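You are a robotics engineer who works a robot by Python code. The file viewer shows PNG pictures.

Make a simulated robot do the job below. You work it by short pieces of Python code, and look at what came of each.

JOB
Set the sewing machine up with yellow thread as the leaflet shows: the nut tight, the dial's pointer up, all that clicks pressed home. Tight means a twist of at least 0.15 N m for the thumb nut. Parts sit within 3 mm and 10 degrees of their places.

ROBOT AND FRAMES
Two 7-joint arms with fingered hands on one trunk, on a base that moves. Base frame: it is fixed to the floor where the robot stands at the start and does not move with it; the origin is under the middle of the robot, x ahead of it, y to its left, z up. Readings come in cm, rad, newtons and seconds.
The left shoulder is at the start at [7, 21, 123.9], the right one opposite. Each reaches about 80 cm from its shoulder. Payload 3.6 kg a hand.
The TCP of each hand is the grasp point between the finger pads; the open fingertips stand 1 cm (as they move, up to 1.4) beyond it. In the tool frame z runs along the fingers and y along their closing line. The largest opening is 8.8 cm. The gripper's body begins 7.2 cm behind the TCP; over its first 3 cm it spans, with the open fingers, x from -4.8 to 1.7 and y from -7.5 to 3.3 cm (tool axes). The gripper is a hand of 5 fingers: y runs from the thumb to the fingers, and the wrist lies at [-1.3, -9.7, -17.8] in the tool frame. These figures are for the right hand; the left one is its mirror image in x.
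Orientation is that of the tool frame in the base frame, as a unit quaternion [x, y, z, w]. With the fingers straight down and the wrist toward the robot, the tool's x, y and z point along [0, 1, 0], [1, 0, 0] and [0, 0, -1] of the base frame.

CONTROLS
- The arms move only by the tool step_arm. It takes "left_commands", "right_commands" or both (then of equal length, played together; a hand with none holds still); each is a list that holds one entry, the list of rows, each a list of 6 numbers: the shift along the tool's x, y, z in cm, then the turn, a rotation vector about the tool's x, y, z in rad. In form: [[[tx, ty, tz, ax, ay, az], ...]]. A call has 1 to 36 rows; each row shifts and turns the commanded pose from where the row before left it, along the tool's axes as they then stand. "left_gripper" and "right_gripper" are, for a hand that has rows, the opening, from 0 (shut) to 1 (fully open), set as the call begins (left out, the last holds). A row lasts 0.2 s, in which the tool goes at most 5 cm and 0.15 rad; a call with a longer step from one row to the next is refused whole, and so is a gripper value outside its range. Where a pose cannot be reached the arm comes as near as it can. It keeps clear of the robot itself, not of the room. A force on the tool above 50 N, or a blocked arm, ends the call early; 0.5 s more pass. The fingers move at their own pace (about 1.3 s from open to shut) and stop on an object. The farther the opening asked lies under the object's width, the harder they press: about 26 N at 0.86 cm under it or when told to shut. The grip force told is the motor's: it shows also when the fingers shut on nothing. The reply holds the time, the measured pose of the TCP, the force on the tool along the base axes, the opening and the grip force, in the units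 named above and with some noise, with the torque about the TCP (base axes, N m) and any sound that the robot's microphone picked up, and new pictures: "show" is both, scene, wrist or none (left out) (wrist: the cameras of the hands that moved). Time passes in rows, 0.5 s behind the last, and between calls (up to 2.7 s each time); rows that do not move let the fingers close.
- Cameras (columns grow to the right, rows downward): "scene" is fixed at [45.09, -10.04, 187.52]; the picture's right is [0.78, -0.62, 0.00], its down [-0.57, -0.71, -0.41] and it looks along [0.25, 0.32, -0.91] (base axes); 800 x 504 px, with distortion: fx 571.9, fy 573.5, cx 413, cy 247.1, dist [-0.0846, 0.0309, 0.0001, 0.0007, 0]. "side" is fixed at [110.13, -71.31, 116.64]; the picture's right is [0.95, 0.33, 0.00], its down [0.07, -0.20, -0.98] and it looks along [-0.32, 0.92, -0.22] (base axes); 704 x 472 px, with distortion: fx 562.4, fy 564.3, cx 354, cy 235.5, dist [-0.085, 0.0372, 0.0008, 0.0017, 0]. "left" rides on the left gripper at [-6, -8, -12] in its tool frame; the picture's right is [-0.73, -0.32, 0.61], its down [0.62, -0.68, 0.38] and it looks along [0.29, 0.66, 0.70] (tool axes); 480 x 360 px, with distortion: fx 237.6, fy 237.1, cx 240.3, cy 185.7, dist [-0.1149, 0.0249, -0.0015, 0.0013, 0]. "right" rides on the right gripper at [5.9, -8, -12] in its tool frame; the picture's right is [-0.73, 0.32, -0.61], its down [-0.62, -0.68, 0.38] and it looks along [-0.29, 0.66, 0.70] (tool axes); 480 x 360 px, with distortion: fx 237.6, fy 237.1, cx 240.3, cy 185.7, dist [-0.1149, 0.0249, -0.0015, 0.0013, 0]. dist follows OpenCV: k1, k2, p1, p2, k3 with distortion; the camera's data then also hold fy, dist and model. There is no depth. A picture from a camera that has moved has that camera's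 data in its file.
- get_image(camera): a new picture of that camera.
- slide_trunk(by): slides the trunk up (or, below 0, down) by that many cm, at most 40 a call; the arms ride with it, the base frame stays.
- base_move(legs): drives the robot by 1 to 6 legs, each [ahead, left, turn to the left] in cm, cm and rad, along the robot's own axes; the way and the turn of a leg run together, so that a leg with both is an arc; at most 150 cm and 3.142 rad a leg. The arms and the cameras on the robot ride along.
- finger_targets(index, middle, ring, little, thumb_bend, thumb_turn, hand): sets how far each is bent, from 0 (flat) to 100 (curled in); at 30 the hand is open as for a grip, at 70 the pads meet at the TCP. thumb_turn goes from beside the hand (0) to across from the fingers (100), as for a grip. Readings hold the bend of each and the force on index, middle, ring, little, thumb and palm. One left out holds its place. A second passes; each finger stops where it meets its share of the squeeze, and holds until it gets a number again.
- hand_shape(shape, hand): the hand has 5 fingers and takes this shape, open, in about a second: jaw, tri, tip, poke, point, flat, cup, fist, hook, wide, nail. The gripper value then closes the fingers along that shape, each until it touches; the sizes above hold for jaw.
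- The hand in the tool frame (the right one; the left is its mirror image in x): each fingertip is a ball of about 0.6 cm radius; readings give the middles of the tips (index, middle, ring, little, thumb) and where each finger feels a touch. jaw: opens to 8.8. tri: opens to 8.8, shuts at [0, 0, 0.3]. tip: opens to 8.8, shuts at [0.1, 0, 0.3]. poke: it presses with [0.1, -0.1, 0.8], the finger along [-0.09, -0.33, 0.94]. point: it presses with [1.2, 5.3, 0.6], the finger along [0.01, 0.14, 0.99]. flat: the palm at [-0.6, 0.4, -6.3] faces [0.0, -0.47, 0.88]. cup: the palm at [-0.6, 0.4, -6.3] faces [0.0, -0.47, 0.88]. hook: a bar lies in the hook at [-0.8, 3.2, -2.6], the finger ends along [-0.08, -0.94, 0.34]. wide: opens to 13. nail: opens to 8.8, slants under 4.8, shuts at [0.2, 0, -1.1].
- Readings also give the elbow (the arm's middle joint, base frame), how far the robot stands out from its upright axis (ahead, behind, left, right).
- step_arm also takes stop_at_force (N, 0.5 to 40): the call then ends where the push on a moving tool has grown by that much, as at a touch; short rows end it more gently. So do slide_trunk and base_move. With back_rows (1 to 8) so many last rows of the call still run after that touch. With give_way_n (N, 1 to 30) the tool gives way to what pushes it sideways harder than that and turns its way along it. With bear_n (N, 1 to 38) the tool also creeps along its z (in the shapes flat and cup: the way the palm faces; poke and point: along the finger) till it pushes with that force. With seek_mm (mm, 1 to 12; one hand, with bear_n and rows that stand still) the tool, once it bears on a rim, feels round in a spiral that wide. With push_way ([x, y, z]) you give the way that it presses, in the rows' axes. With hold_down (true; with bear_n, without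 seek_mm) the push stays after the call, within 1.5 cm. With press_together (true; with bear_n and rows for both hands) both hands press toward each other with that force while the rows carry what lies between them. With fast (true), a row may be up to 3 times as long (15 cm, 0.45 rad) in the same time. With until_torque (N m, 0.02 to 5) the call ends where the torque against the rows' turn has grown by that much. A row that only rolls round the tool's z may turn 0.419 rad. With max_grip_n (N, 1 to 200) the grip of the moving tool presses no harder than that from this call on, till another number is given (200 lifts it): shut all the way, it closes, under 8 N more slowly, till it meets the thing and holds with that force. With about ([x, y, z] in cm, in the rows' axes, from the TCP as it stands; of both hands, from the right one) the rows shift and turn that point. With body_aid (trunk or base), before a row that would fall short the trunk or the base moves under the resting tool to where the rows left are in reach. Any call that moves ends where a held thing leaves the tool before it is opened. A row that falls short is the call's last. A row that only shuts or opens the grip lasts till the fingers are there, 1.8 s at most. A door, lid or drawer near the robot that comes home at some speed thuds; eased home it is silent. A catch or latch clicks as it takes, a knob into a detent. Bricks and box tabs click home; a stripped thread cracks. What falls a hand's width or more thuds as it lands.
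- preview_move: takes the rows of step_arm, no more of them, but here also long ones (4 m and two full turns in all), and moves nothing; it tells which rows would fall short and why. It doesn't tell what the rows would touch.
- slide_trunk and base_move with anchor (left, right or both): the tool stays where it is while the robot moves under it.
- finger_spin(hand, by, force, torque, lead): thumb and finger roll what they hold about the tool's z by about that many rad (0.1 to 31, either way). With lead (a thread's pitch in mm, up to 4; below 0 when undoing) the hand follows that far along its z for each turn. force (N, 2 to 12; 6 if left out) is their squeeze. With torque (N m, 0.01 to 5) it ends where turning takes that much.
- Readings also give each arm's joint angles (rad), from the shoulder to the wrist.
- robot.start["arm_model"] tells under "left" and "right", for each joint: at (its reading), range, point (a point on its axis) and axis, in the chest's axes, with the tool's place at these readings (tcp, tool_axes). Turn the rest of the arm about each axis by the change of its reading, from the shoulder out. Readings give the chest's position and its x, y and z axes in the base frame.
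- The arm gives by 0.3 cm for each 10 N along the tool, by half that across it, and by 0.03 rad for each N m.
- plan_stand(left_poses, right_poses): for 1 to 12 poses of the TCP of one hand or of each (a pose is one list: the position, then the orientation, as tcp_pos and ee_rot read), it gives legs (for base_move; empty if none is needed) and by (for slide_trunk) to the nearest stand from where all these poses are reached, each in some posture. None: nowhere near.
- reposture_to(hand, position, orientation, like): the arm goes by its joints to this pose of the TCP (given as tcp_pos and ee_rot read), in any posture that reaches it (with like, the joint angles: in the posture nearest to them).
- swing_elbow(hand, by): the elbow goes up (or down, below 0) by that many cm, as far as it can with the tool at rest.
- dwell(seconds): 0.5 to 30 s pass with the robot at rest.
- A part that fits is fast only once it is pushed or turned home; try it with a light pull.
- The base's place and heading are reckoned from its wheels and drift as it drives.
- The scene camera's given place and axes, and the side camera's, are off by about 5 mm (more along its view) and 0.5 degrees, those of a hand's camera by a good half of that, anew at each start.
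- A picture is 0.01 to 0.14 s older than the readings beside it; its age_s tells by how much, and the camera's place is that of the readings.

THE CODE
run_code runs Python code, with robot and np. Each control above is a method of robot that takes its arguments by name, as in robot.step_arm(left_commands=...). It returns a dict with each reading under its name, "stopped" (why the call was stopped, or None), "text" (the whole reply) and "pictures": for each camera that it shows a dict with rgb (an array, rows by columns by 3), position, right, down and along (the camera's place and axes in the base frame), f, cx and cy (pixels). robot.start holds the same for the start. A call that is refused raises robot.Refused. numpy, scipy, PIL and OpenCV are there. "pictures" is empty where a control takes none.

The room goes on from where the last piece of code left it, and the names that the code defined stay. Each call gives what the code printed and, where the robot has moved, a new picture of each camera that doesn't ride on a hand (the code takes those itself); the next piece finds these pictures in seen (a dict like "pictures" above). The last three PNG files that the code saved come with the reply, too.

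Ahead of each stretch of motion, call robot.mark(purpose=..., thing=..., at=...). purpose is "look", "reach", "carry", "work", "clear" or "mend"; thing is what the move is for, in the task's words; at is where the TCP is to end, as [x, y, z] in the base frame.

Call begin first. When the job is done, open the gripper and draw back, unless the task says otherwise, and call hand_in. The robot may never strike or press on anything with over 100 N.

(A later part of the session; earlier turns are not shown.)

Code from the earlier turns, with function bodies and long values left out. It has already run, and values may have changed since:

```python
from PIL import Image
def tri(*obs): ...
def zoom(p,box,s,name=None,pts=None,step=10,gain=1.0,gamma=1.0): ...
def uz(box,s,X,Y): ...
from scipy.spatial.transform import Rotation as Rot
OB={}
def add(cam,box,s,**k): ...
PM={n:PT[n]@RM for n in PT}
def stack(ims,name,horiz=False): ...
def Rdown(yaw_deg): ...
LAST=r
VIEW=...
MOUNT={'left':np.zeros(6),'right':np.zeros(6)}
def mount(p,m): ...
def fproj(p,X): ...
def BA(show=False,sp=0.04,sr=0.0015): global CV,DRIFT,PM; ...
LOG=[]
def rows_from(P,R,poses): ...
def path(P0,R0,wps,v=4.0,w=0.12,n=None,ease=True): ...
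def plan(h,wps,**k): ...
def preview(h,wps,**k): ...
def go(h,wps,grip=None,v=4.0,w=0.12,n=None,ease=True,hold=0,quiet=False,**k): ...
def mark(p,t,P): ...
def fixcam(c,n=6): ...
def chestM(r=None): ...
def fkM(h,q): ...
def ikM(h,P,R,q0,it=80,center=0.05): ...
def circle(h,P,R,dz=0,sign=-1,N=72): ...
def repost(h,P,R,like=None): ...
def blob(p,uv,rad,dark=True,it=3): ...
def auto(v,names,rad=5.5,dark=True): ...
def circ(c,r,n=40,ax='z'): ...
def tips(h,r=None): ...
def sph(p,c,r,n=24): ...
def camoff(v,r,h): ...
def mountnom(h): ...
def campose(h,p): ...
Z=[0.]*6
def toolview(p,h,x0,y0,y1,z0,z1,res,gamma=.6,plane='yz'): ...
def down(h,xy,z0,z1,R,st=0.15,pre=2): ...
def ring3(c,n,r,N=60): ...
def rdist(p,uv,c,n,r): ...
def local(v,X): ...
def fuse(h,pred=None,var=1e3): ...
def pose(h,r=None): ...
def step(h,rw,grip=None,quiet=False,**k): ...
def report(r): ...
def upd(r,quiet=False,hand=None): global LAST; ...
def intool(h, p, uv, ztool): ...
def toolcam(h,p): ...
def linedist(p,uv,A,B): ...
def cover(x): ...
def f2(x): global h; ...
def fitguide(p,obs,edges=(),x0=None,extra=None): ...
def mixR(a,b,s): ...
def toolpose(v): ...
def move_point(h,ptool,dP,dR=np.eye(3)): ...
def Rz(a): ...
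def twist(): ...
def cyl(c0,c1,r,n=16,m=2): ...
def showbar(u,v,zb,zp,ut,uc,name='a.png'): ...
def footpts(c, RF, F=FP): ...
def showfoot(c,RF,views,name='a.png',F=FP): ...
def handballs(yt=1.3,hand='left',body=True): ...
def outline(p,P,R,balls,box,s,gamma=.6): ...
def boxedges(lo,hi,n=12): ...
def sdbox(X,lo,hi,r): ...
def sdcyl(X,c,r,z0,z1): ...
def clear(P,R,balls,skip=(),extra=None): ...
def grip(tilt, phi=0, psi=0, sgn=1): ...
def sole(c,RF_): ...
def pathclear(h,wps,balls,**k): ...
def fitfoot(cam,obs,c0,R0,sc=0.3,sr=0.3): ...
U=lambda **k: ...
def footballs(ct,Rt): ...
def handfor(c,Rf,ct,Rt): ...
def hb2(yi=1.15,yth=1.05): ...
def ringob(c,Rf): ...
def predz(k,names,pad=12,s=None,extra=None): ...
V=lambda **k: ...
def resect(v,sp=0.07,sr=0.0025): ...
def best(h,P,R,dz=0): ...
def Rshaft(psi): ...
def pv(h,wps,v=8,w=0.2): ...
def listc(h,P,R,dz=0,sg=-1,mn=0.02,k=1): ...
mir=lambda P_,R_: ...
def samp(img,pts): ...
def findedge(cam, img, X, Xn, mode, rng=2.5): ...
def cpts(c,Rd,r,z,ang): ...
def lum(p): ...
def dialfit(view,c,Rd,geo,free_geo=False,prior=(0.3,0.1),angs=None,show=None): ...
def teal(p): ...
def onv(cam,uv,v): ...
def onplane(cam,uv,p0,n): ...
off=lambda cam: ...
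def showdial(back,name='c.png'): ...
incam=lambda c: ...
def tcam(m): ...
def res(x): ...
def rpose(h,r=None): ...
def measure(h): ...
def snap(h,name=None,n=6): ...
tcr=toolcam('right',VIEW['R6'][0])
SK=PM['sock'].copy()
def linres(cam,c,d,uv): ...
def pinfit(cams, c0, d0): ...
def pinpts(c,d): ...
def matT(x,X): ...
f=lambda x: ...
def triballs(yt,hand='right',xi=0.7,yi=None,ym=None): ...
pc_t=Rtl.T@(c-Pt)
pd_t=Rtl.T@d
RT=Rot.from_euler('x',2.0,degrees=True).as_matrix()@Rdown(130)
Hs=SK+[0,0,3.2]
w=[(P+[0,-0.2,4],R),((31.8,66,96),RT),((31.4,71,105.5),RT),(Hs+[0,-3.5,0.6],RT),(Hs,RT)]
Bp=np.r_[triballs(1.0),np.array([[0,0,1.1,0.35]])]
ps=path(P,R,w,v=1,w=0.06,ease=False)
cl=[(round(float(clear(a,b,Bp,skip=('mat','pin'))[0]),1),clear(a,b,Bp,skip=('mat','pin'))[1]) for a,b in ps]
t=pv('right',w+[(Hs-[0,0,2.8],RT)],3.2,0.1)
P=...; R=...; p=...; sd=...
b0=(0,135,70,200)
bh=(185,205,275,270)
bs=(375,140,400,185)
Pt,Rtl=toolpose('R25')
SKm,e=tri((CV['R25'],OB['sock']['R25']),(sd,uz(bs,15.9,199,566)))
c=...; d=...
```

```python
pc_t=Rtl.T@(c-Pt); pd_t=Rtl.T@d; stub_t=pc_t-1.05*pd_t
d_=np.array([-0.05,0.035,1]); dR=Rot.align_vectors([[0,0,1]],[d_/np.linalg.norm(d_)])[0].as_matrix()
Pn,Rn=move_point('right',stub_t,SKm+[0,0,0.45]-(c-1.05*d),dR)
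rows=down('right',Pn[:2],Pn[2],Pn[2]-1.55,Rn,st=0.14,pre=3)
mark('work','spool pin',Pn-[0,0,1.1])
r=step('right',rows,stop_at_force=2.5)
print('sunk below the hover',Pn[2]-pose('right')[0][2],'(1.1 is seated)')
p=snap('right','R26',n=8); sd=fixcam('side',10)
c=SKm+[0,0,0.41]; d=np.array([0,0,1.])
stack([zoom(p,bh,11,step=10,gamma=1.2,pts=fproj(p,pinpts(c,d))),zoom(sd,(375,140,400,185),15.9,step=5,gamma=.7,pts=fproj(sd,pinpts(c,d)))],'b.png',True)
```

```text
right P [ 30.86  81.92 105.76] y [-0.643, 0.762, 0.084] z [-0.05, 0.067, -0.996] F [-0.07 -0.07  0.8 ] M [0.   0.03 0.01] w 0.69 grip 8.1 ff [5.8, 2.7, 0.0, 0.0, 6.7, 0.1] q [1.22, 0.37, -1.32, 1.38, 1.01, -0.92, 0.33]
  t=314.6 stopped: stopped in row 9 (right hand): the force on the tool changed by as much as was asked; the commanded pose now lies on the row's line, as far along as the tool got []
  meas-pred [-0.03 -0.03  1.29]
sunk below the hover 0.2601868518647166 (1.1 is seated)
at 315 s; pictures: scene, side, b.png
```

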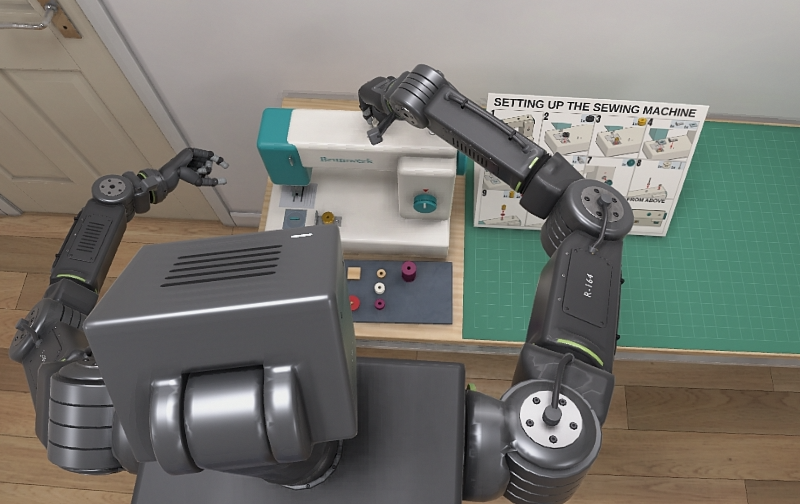

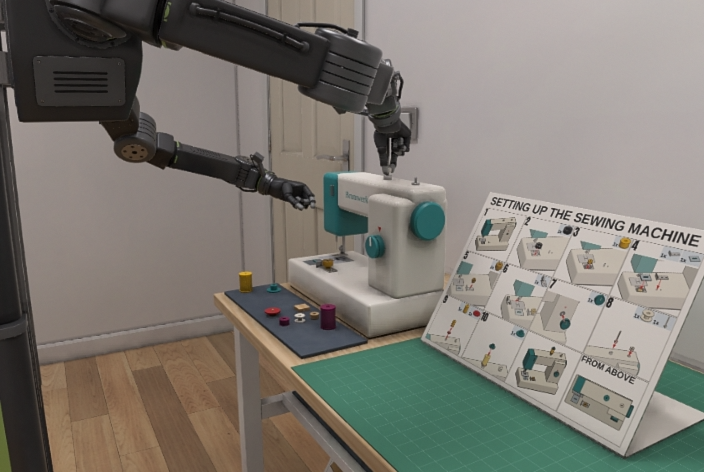

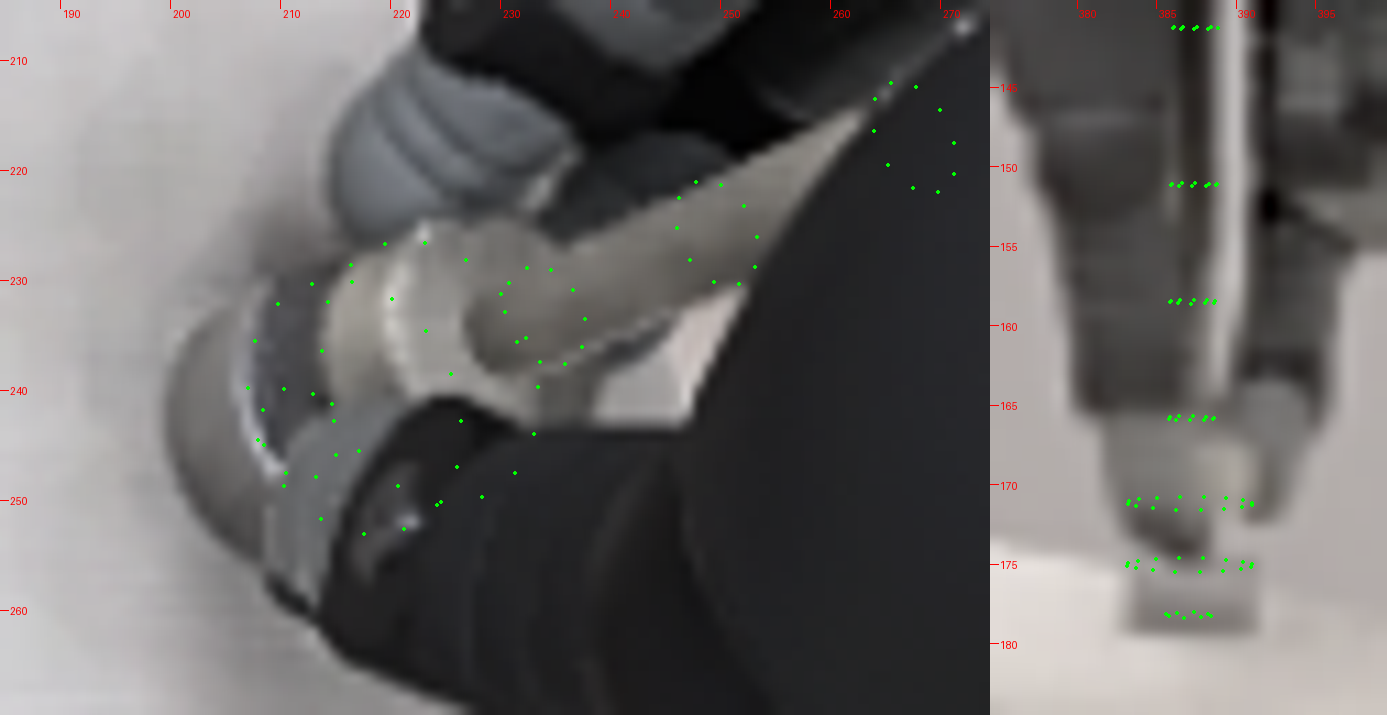

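```python
import inspect
print(pose('right'))
print(pc_t,pd_t,stub_t)
```

```text
(array([ 30.86,  81.92, 105.76]), array([[-0.76, -0.64, -0.05],
       [-0.64,  0.76,  0.07],
       [-0.01,  0.08, -1.  ]]))
[-0.14 -0.08  0.38] [-0.02  0.1  -1.  ] [-0.12 -0.18  1.43]
at 315 s; pictures: none, as the robot has not moved
```

```python
pR=snap('right','R27',8); pD=fixcam('side',8); pS=fixcam('scene',8)
P,R=pose('right')
c=P+R@pc_t; d=R@pd_t; print(c,d,P+R@stub_t)
uvs=fproj(pR,SKm); print(uvs, fproj(pD,SKm), fproj(pS,SKm))
u=int(uvs[0]); v=int(uvs[1])
a=zoom(pR,(u-35,v-40,u+35,v+25),12,None,None,gamma=0.8)
pts=np.r_[fproj(pR,pinpts(c,d)),fproj(pR,ring3(SKm,np.array([0,0,1.]),0.82,24)),fproj(pR,ring3(SKm,np.array([0,0,1.]),0.3,10))]
b=zoom(pR,(u-35,v-40,u+35,v+25),12,None,pts,gamma=0.8)
stack([a,b],'a.png',True)
uvs=fproj(pD,SKm);u=int(uvs[0]); v=int(uvs[1])
a=zoom(pD,(u-25,v-35,u+25,v+12),16,None,None,gamma=0.8,step=5)
pts=np.r_[fproj(pD,pinpts(c,d)),fproj(pD,ring3(SKm,np.array([0,0,1.]),0.82,12))]
b=zoom(pD,(u-25,v-35,u+25,v+12),16,None,pts,gamma=0.8,step=5)
stack([a,b],'b.png',True)
Image.fromarray(np.asarray(pR['rgb']).astype(np.uint8)).resize((960,720)).save('c.png')
```

```text
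[ 31.    81.98 105.37] [0.   0.02 1.  ] [ 31.    81.96 104.32]
[216.92 241.4 ] [387.04 175.08] [376.45 125.65]
at 315 s; pictures: a.png, b.png, c.png
```

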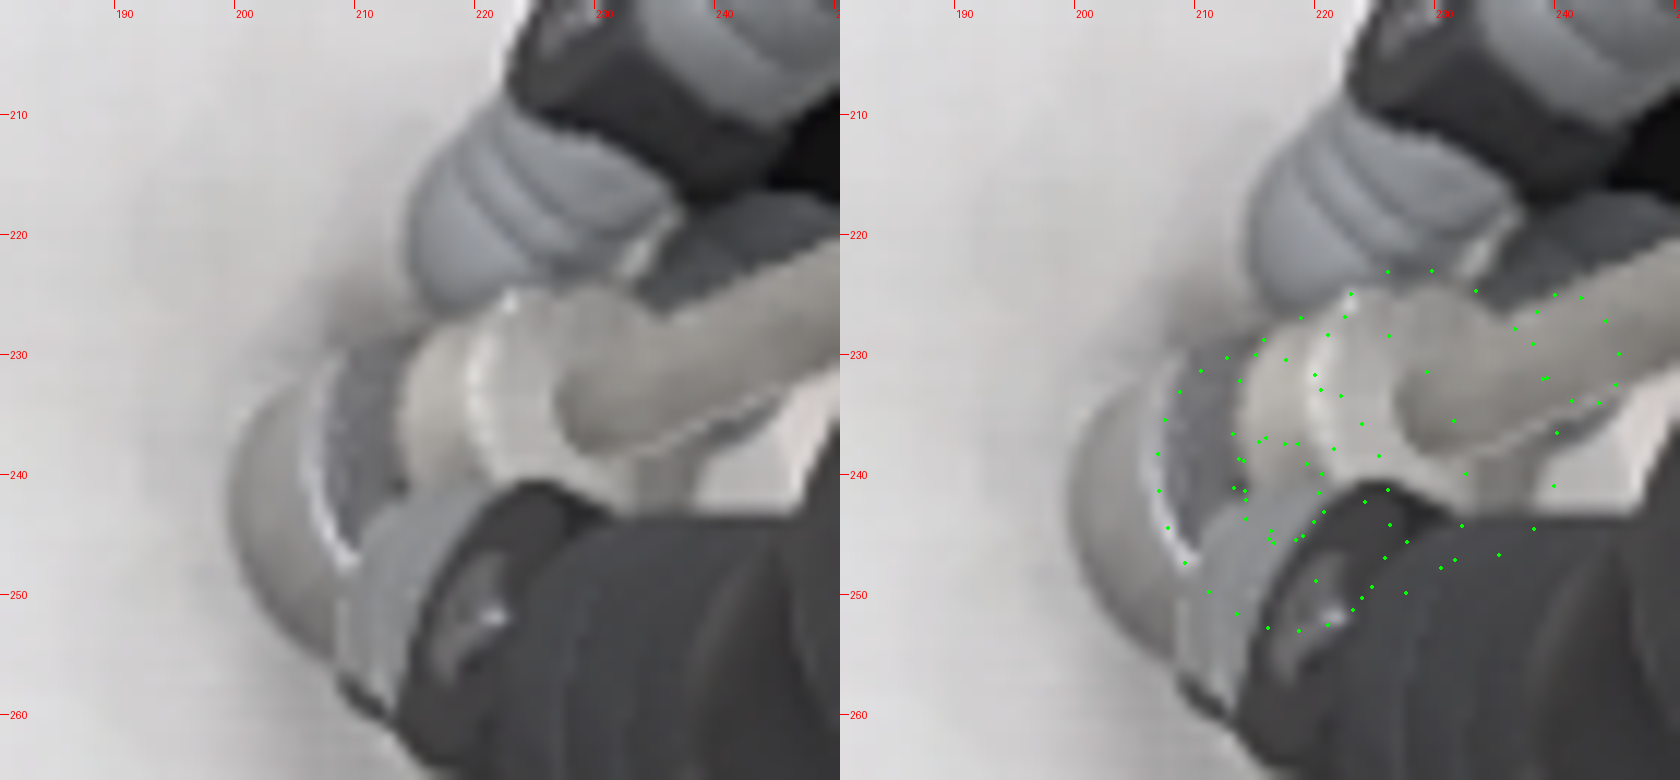

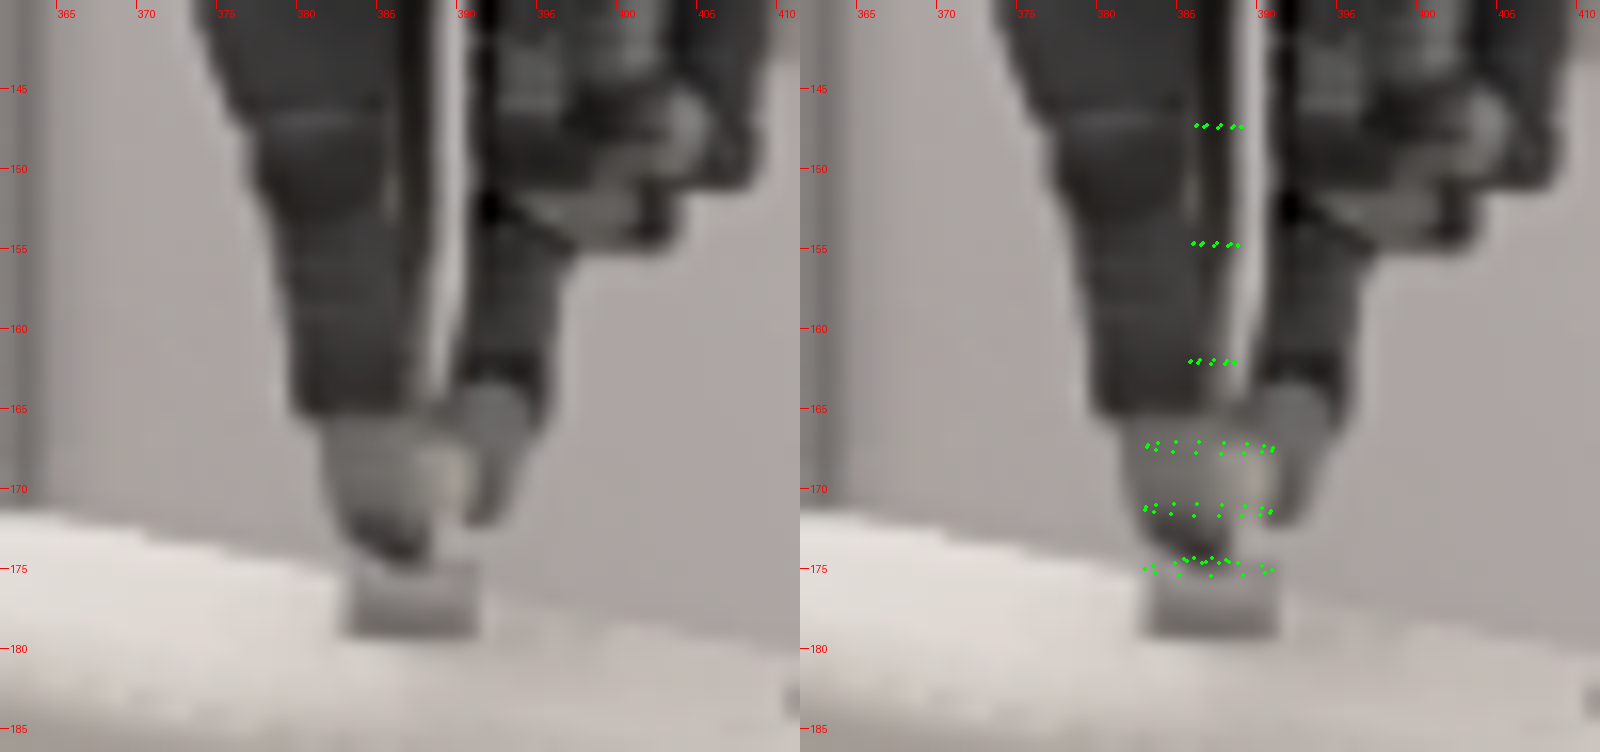

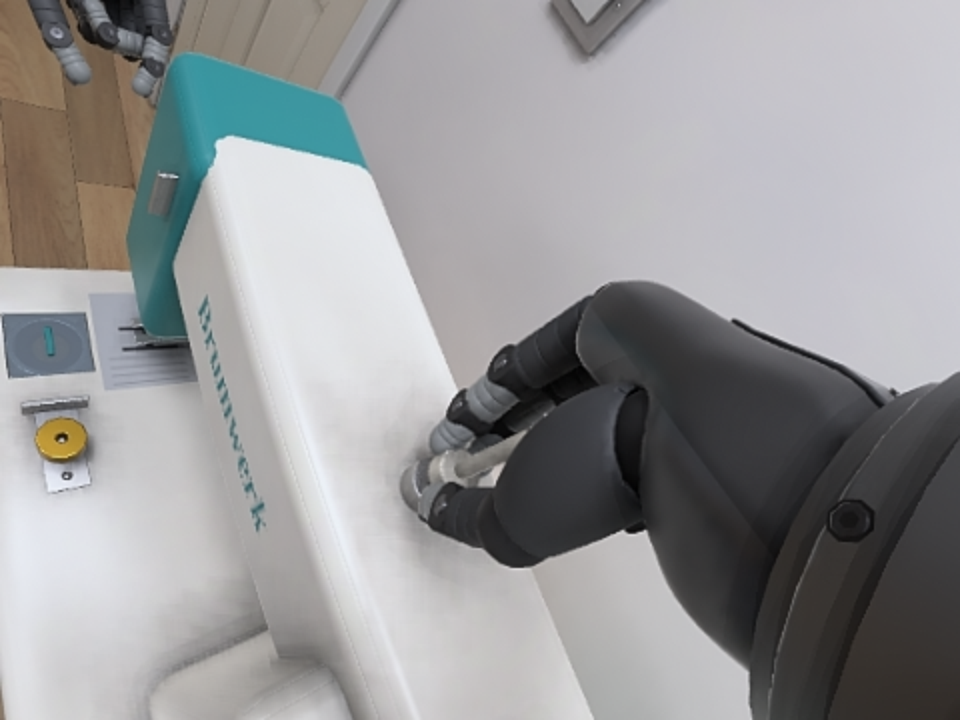

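```python
print(LOG[-1]['text'][:1500])
print([k for k in VIEW][-8:])
print(CV['D']['position'],CV['D']['along'])
ims=[]
for n in ['R24','R25','R26']:
    p=mount(VIEW[n][0],MOUNT['right'])
    ims.append(zoom(p,(185,205,255,270),8,None,None,gamma=0.7))
stack(ims,'a.png',True)
```

```text
clock: 314.6
left_tcp_pos: [51.53, 57.17, 94.04]
left_ee_rot: [0.281, 0.826, -0.141, 0.467]
left_wrist_force: [0.1, -0.6, 0.2]
left_moment: [0.0, -0.01, -0.03]
left_width: 2.14
left_finger_force: 0.1
left_shape: tip
left_bend: [60.0, 93.0, 95.0, 96.0, 60.0, 100.0]
left_finger forces: [0.0, 0.0, 0.0, 0.0, 0.0, 0.1]
left_fingertips: [[0.03, 1.64, 0.25], [0.75, -0.46, -4.05], [2.07, -0.6, -4.66], [3.15, -0.63, -5.13], [-0.01, -1.7, 0.23]]
left_joint angles: [0.398, 0.775, -0.468, 1.058, 2.161, -0.777, -0.367]
left_elbow: [18.1, 34.91, 112.26]
right_tcp_pos: [77.36, 41.08, 105.94]
right_ee_rot: [0.012, 0.999, 0.042, 0.003]
right_wrist_force: [-0.1, 0.0, 0.8]
right_moment: [0.02, 0.02, 0.01]
right_width: 0.69
right_finger_force: 8.1
right_shape: tri
right_bend: [68.0, 68.0, 100.0, 100.0, 64.0, 100.0]
right_finger forces: [5.8, 2.7, 0.0, 0.0, 6.7, 0.1]
right_fingertips: [[0.69, 0.7, 0.41], [-0.7, 0.83, 0.29], [-2.11, -0.49, -5.55], [-3.1, -0.5, -5.84], [-0.09, -1.27, 0.25]]
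right_touch: [[0.49, 0.52, 0.48], [-0.51, 0.57, 0.24], -, -, [0.02, -0.89, 0.29]]
right_joint angles: [1.222, 0.374, -1.323, 1.381, 1.009, -0.915, 0.328]
right_elbow: [82.61, 0.57, 122.35]
right joints allow a turn about the tool's z of: [1.92, -1.047]
trunk travel left (down, up): [-85.6, 8.4]
robot x, y, heading: [36.71, -5.69, 0.848]
stands out: [66.5, 26.7, 51.6, 36.7]
chest position: [37.18, -5.77, 131.99]
chest axes: [[0.6617, 0.7497, -0.003], [-0.7497, 0.6617, -0.0011], [0.0011, 0.003, 1.0]]
stopped in ro
['R20', 'R21', 'R22', 'R23', 'R24', 'R25', 'R26', 'R27']
[129.21  19.79 116.92] [-0.85  0.47 -0.21]
at 315 s; pictures: a.png
```

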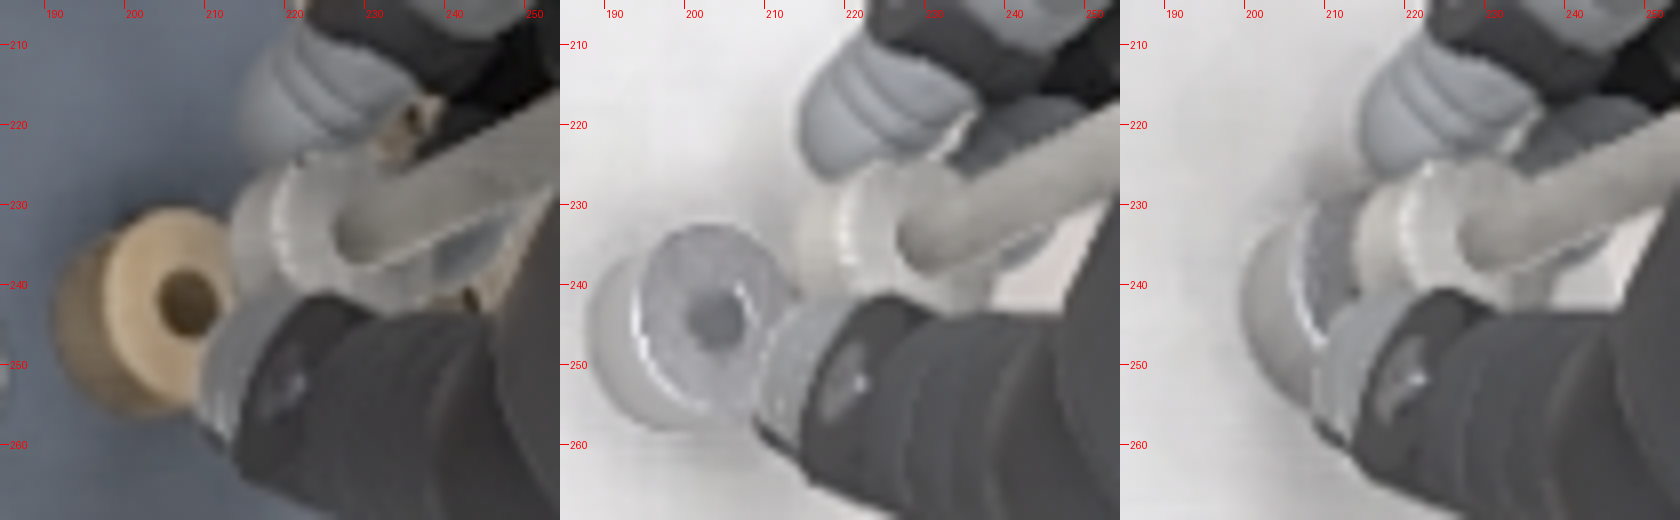

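```python
from scipy.ndimage import map_coordinates
def edgepts(p,c,d,r,angs,out=2.5):
    # refine silhouette points of a ring along its outward normal in the picture
    g=np.asarray(p['rgb']).astype(float).mean(2)
    e1=np.cross(d,[0,1,0]); e1/=np.linalg.norm(e1); e2=np.cross(d,e1)
    res=[]
    for a in angs:
        q=lambda aa:fproj(p,c+r*(np.cos(aa)*e1+np.sin(aa)*e2))
        u=q(a); t=q(a+0.01)-q(a-0.01); t/=np.linalg.norm(t); n=np.array([t[1],-t[0]])
        if n@(u-fproj(p,c))<0: n=-n
        s=np.linspace(-out,out,51); pr=map_coordinates(g,[u[1]+s*n[1],u[0]+s*n[0]],order=3)
        gr=np.abs(np.gradient(pr)); k=gr.argmax()
        res.append((round(np.degrees(a)),u.round(1).tolist(),n.round(2).tolist(),round(s[k],2),round(gr[k]*10,1)))
    return res
zz=np.array([0,0,1.])
p25=mount(VIEW['R25'][0],MOUNT['right'])
for nm,p in [('R25',p25),('R27',pR)]:
    print(nm,fproj(p,SKm))
    for r in edgepts(p,SKm-0.72*zz,zz,0.85,np.radians(np.arange(0,181,20))): print(' base',r)
a=zoom(pR,(195,220,235,262),24,None,np.r_[fproj(pR,ring3(SKm-0.72*zz,zz,0.85,36)),fproj(pR,ring3(SKm,zz,0.85,36))],gamma=1.2,step=5)
b=zoom(p25,(183,225,223,267),24,None,np.r_[fproj(p25,ring3(SKm-0.72*zz,zz,0.85,36)),fproj(p25,ring3(SKm,zz,0.85,36)),fproj(p25,ring3(SKm,zz,0.3,12))],gamma=1.2,step=5)
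stack([a,b],'a.png',True)
```

```text
R25 [203.22 245.05]
 base (0, [194.7, 236.3], [-0.28, -0.96], np.float64(-1.9), np.float64(20.5))
 base (20, [191.8, 237.9], [-0.64, -0.77], np.float64(0.6), np.float64(34.1))
 base (40, [189.6, 240.6], [-0.88, -0.48], np.float64(0.7), np.float64(33.0))
 base (60, [188.4, 244.2], [-0.99, -0.16], np.float64(0.8), np.float64(40.9))
 base (80, [188.4, 248.2], [-0.99, 0.16], np.float64(0.7), np.float64(45.8))
 base (100, [189.6, 252.0], [-0.89, 0.45], np.float64(0.5), np.float64(46.6))
 base (120, [191.9, 255.2], [-0.71, 0.71], np.float64(0.5), np.float64(43.9))
 base (140, [195.0, 257.4], [-0.42, 0.91], np.float64(0.3), np.float64(54.6))
 base (160, [198.4, 258.3], [-0.05, 1.0], np.float64(0.2), np.float64(41.6))
 base (180, [201.8, 257.8], [0.36, 0.93], np.float64(-2.5), np.float64(13.2))
R27 [216.92 241.4 ]
 base (0, [207.0, 233.0], [-0.28, -0.96], np.float64(-1.6), np.float64(23.7))
 base (20, [204.1, 234.6], [-0.66, -0.75], np.float64(1.4), np.float64(32.5))
 base (40, [202.0, 237.4], [-0.9, -0.44], np.float64(1.5), np.float64(35.0))
 base (60, [201.0, 241.1], [-0.99, -0.1], np.float64(1.6), np.float64(40.1))
 base (80, [201.2, 245.3], [-0.98, 0.2], np.float64(1.6), np.float64(43.3))
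 base (100, [202.7, 249.3], [-0.88, 0.47], np.float64(1.3), np.float64(55.6))
 base (120, [205.2, 252.7], [-0.7, 0.71], np.float64(1.2), np.float64(55.2))
 base (140, [208.5, 255.1], [-0.43, 0.9], np.float64(1.4), np.float64(28.5))
 base (160, [212.0, 256.0], [-0.06, 1.0], np.float64(2.5), np.float64(77.5))
 base (180, [215.4, 255.5], [0.37, 0.93], np.float64(-1.7), np.float64(41.9))
at 315 s; pictures: a.png
```

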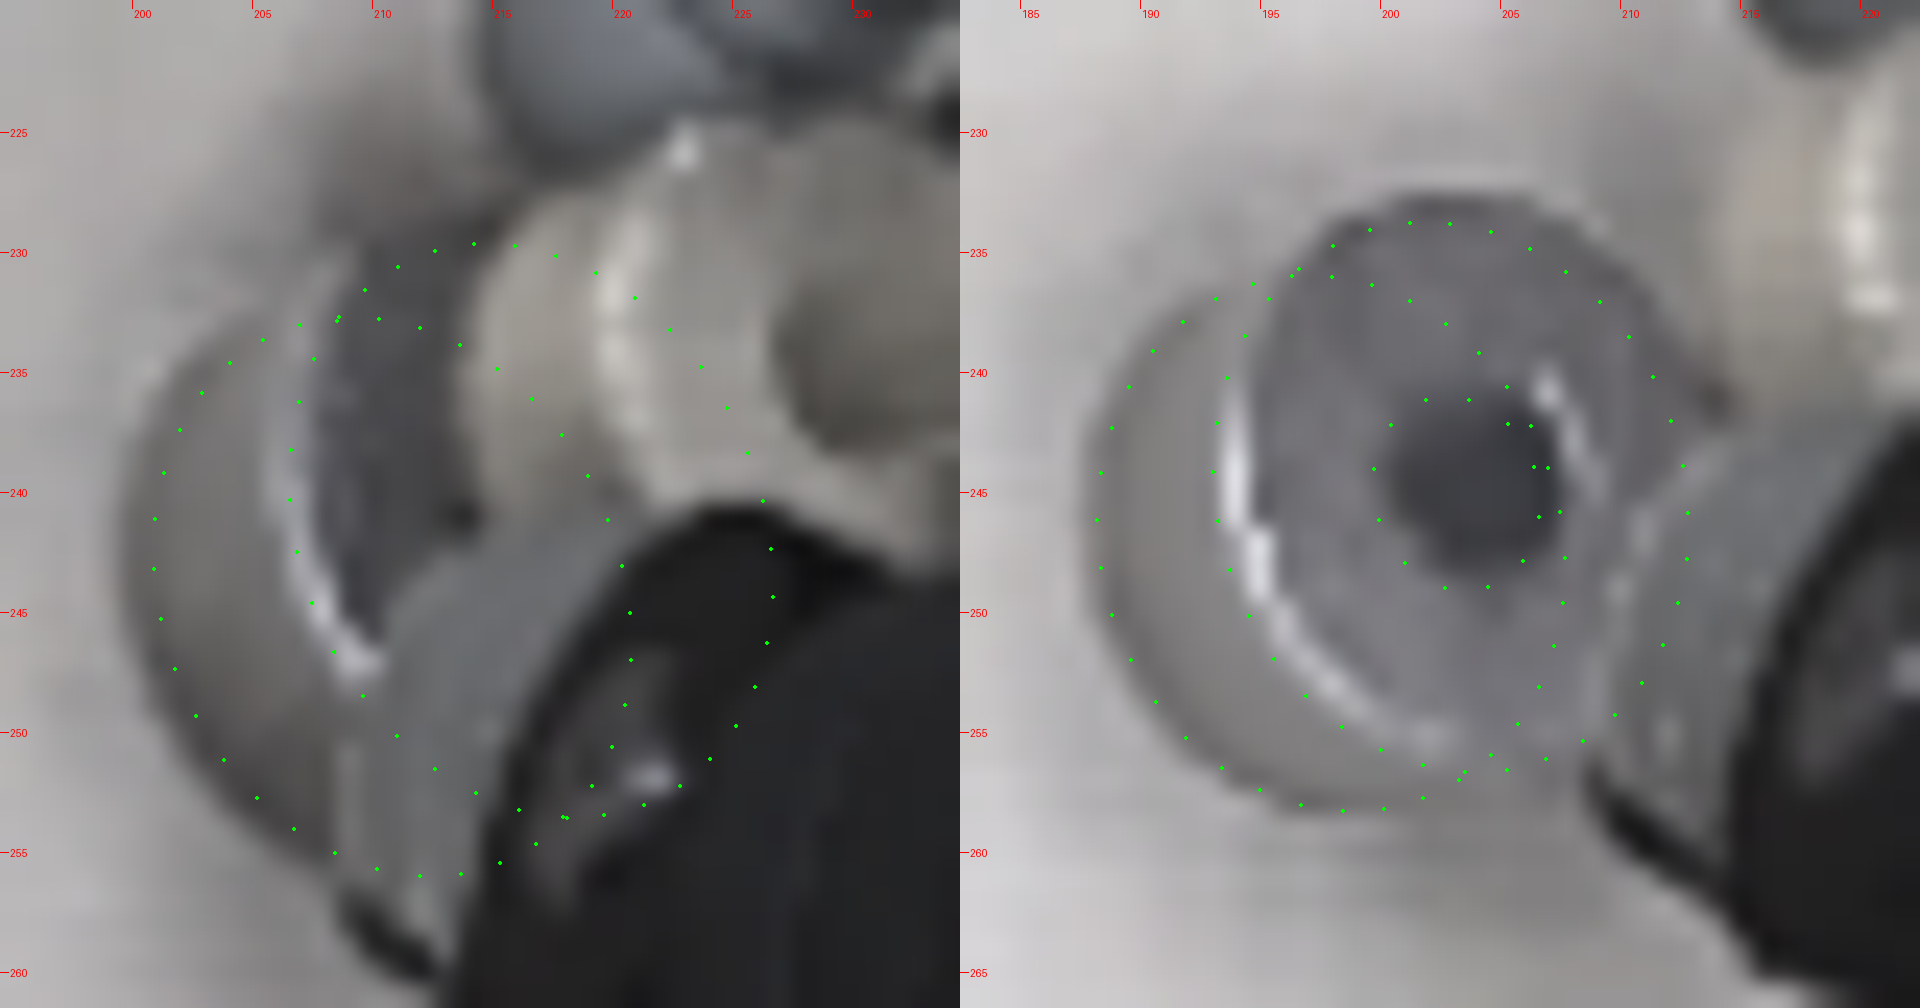

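```python
P0,R0=pose('right')
mark('work','spool pin',P0+[0,0,-0.8])
pw=(R0.T@np.array([0,0,-1.])).tolist()
r=step('right',[Z]*6,bear_n=6,seek_mm=2,push_way=pw)
P,R=pose('right'); print(P-P0)
print(r['text'][-700:])
pR=snap('right','R28',6); pD=fixcam('side',6)
a=zoom(pR,(182,201,252,266),12,None,None,gamma=0.8)
b=zoom(pD,(362,140,412,187),16,None,None,gamma=0.8,step=5)
stack([a,b],'a.png',True)
```

```text
right P [ 30.8   81.92 105.3 ] y [-0.639, 0.765, 0.087] z [-0.052, 0.07, -0.996] F [-0.8  -1.51  5.  ] M [ 0.   -0.04  0.02] w 1.02 grip 8.1 ff [5.5, 3.1, 0.1, 0.1, 7.7, 0.1] q [1.2, 0.37, -1.3, 1.38, 0.98, -0.92, 0.32]
  t=331.5 stopped: None ['the right tool went since the first touch: [-0.06, 0.07, -0.31]']
  meas-pred [-0.06  0.01 -0.45]
[-0.06  0.01 -0.45]
.1]
right_fingertips: [[0.68, 0.71, 0.33], [-0.82, 0.92, 0.29], [-2.11, -0.49, -5.55], [-3.1, -0.5, -5.84], [-0.09, -1.27, 0.25]]
right_touch: [[0.45, 0.42, 0.32], [-0.61, 0.53, 0.32], -, -, [-0.01, -0.89, 0.17]]
right_joint angles: [1.197, 0.368, -1.302, 1.375, 0.984, -0.916, 0.325]
right_elbow: [82.11, 0.81, 121.82]
right joints allow a turn about the tool's z of: [1.92, -1.047]
the right tool went since the first touch: [-0.06, 0.07, -0.31]
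trunk travel left (down, up): [-85.6, 8.4]
robot x, y, heading: [36.71, -5.69, 0.848]
stands out: [66.4, 26.7, 51.6, 36.6]
chest position: [36.98, -5.74, 131.99]
chest axes: [[0.6616, 0.7498, -0.0019], [-0.7498, 0.6616, -0.0012], [0.0003, 0.0023, 1.0]]
at 332 s; pictures: scene, side, a.png
```

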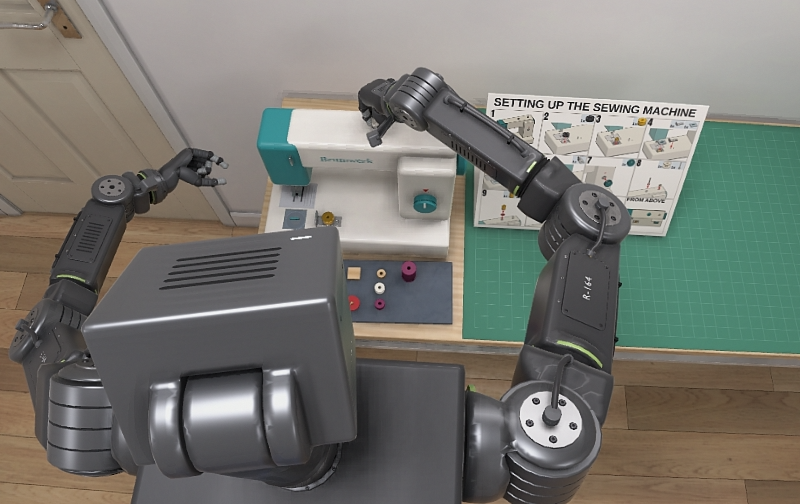

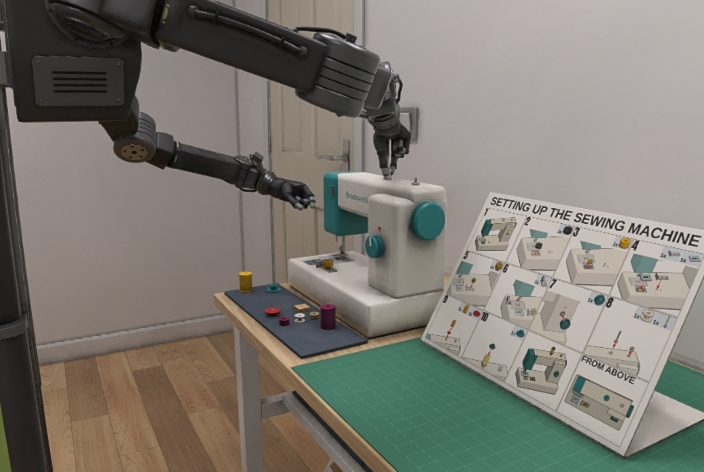

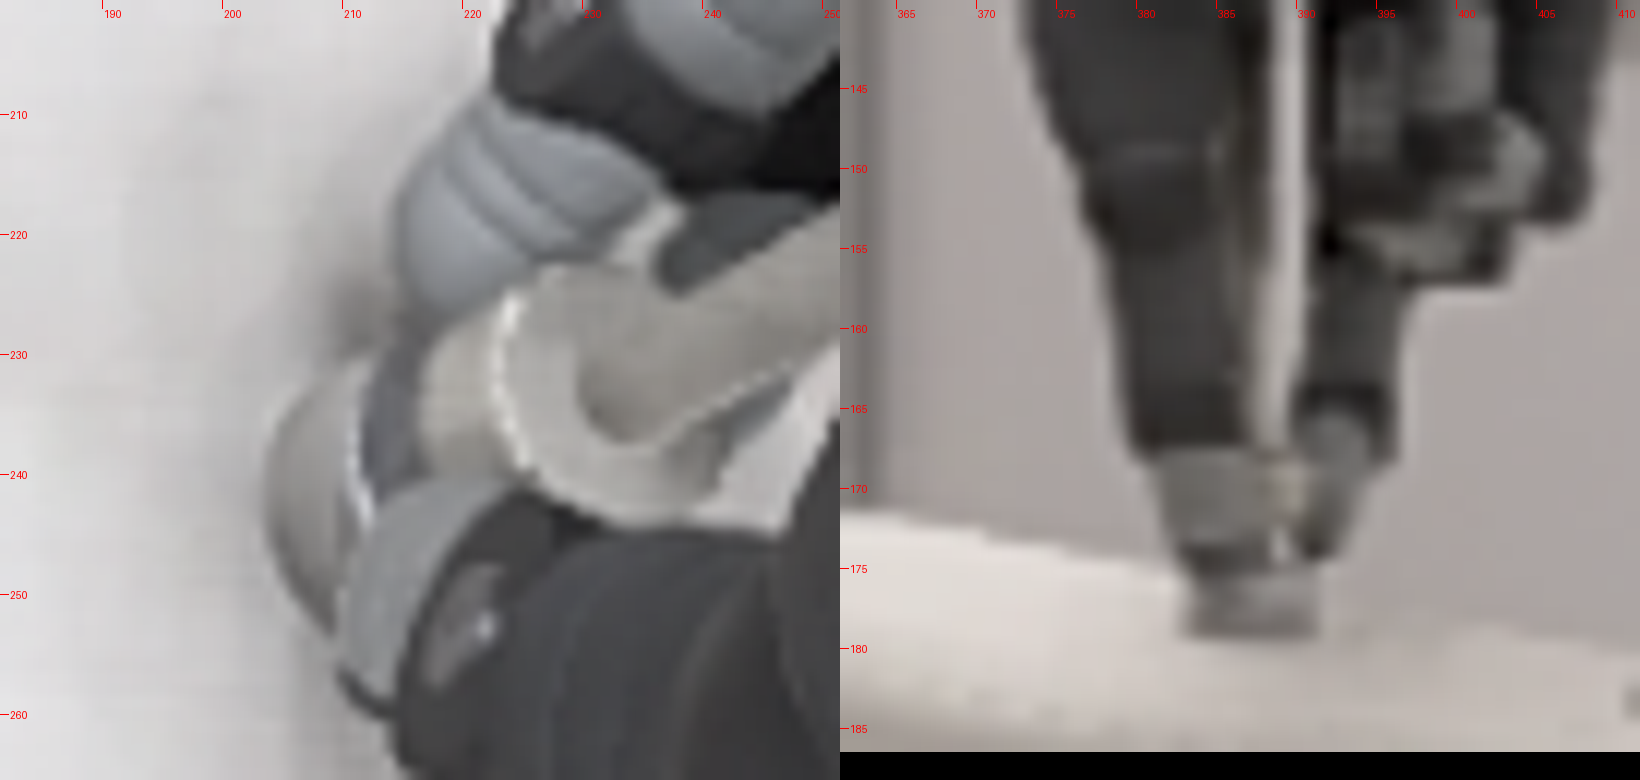

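```python
print(r['text'])
pD=fixcam('side',12); pS=fixcam('scene',12)
a=zoom(pD,(560,315,670,385),9,None,None)
b=zoom(pS,(620,155,700,205),12,None,None)
stack([a,b],'a.png',True)
P,R=pose('right')
zoom(pD,(362,125,412,187),16,'b.png',np.r_[fproj(pD,np.array([SKm+[0,0,k] for k in np.arange(0,8.1,0.5)])+np.array([0.47,0.85,0])*1.6)],gamma=0.8,step=5)
```

```text
clock: 331.5
left_tcp_pos: [51.47, 57.05, 94.19]
left_ee_rot: [0.28, 0.827, -0.14, 0.467]
left_wrist_force: [0.9, -0.2, 0.5]
left_mean force: [-0.05, 0.0, -0.02]
left_moment: [0.02, 0.0, 0.0]
left_width: 2.14
left_finger_force: 0.2
left_shape: tip
left_bend: [60.0, 93.0, 95.0, 96.0, 60.0, 100.0]
left_finger forces: [0.2, 0.0, 0.0, 0.0, 0.0, 0.0]
left_fingertips: [[0.03, 1.64, 0.25], [0.75, -0.46, -4.05], [2.07, -0.6, -4.66], [3.15, -0.63, -5.13], [-0.01, -1.7, 0.23]]
left_joint angles: [0.4, 0.773, -0.468, 1.054, 2.161, -0.777, -0.368]
left_elbow: [17.8, 35.22, 111.97]
right_tcp_pos: [77.37, 41.11, 105.47]
right_ee_rot: [0.014, 0.999, 0.043, 0.003]
right_wrist_force: [-1.6, -0.6, 5.0]
right_mean force: [-0.54, 0.39, 4.3]
right_moment: [-0.02, -0.03, 0.02]
right_width: 1.02
right_finger_force: 8.1
right_shape: tri
right_bend: [69.0, 68.0, 100.0, 100.0, 62.0, 100.0]
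right_finger forces: [5.5, 3.1, 0.1, 0.1, 7.7, 0.1]
right_fingertips: [[0.68, 0.71, 0.33], [-0.82, 0.92, 0.29], [-2.11, -0.49, -5.55], [-3.1, -0.5, -5.84], [-0.09, -1.27, 0.25]]
right_touch: [[0.45, 0.42, 0.32], [-0.61, 0.53, 0.32], -, -, [-0.01, -0.89, 0.17]]
right_joint angles: [1.197, 0.368, -1.302, 1.375, 0.984, -0.916, 0.325]
right_elbow: [82.11, 0.81, 121.82]
right joints allow a turn about the tool's z of: [1.92, -1.047]
the right tool went since the first touch: [-0.06, 0.07, -0.31]
trunk travel left (down, up): [-85.6, 8.4]
robot x, y, heading: [36.71, -5.69, 0.848]
stands out: [66.4, 26.7, 51.6, 36.6]
chest position: [36.98, -5.74, 131.99]
chest axes: [[0.6616, 0.7498, -0.0019], [-0.7498, 0.6616, -0.0012], [0.0003, 0.0023, 1.0]]
at 332 s; pictures: a.png, b.png
```

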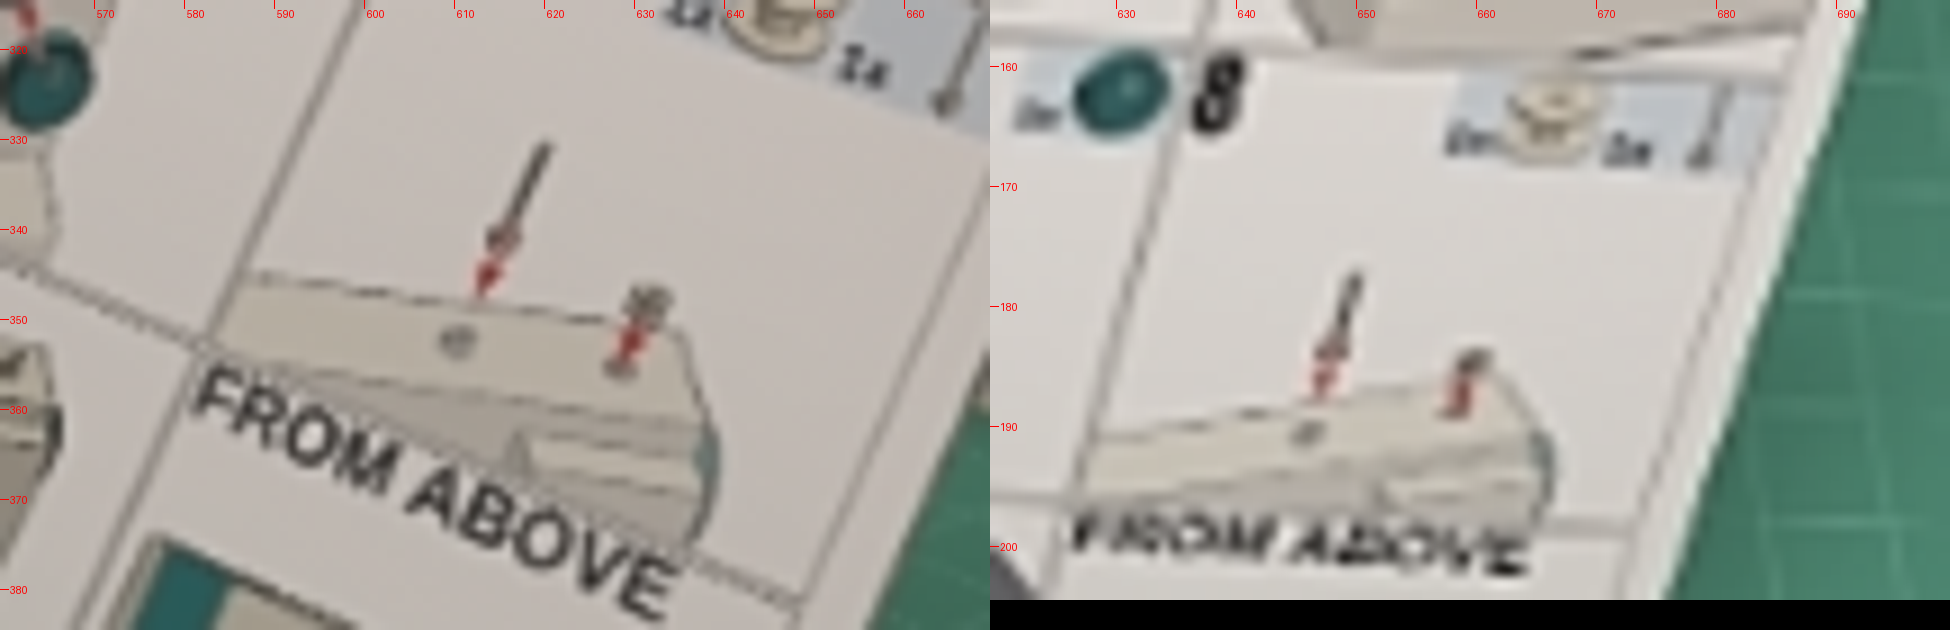

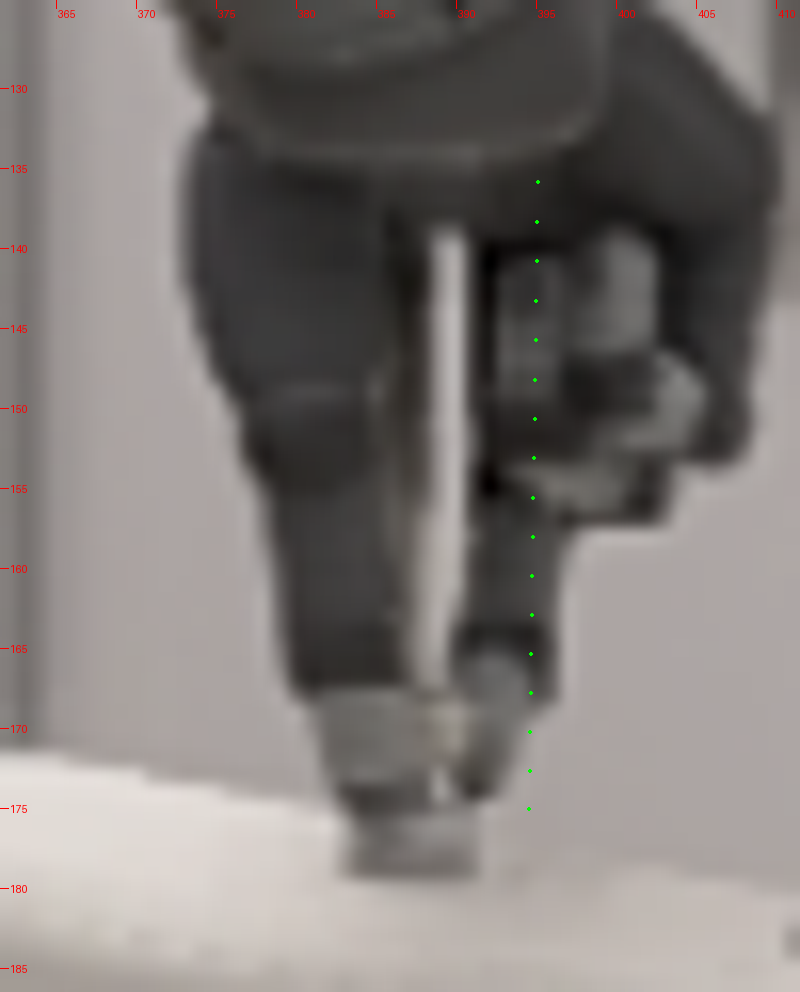

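```python
pR=snap('right','R28',16); pD=fixcam('side',24)
box=(198,208,268,262)
zoom(pR,box,24,'a.png',None,gamma=1.1,step=5)
g=np.asarray(pD['rgb']).astype(float).mean(2)
np.set_printoptions(linewidth=200)
print('   ',np.arange(380,395))
for y in list(range(138,166,3))+list(range(166,182)): print(y,g[y,380:395].round().astype(int))
```

```text
[380 381 382 383 384 385 386 387 388 389 390 391 392 393 394]
138 [30 28 27 26 28 30 20 27 31 37 38 31 30 25 24]
141 [ 32  30  28  28  28  29  17  16  29 113 152  45   0  12  25]
144 [ 39  37  36  36  35  34  27  18  46 131 164  48   9  41  35]
147 [ 41  39  39  38  37  38  42  30  47 130 164  47  16  61  61]
150 [ 44  41  40  36  34  48  37  30  51 129 161  50  21  29  29]
153 [ 28  30  30  31  31  38  48  41  61 128 163  73  18  21  27]
156 [ 35  37  38  43  46  49  64  61  84 135 163  50  22  26  26]
159 [ 40  42  45  46  48  47  59  73 117 156 155  63  36  39  45]
162 [ 40  41  43  45  46  45  45  70 121 157 125  54  41  42  47]
165 [ 40  31  32  32  33  31  41  80 125 139  52  32  45  42  30]
166 [ 40  28  30  30  30  29  35  70 119 123  59  60  78  75  55]
167 [ 49  26  32  34  36  36  39  62 106 117  74  68  78  82  83]
168 [93 58 69 77 84 90 96 85 78 92 94 75 78 87 89]
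169 [151 106  83  82  84  86  94  95  98 122 131 104  90  91  93]
170 [151 119  84  80  83  87  92  92  90 109 123  92  79  87 108]
171 [150 135  86  77  79  84  92  95  95 106 120  81  70  83 120]
172 [149 144  90  81  85  87  90  92  93  95  86  61  63  85 128]
173 [146 146 107  81  91  89  84  75  80 123  69  48  61 102 145]
174 [149 148 122  61  46  48  56  62  70 134  89  40  68 121 148]
175 [186 174 159  98  49  48  55  67  75 103 103 105 148 149 148]
176 [201 201 200 149  83  71  80 101 116 126 125 128 149 148 146]
177 [194 192 191 153 103  81  80  96 112 116 117 124 150 149 147]
178 [194 191 184 140  94  81  89  95  99  96  98 116 153 152 148]
179 [194 188 178 139 102  91  90  90  92  93  98 113 149 146 141]
180 [191 187 184 182 173 162 153 148 143 141 141 147 153 150 148]
181 [193 193 187 185 182 176 173 169 166 163 160 158 159 158 158]
at 332 s; pictures: a.png
```

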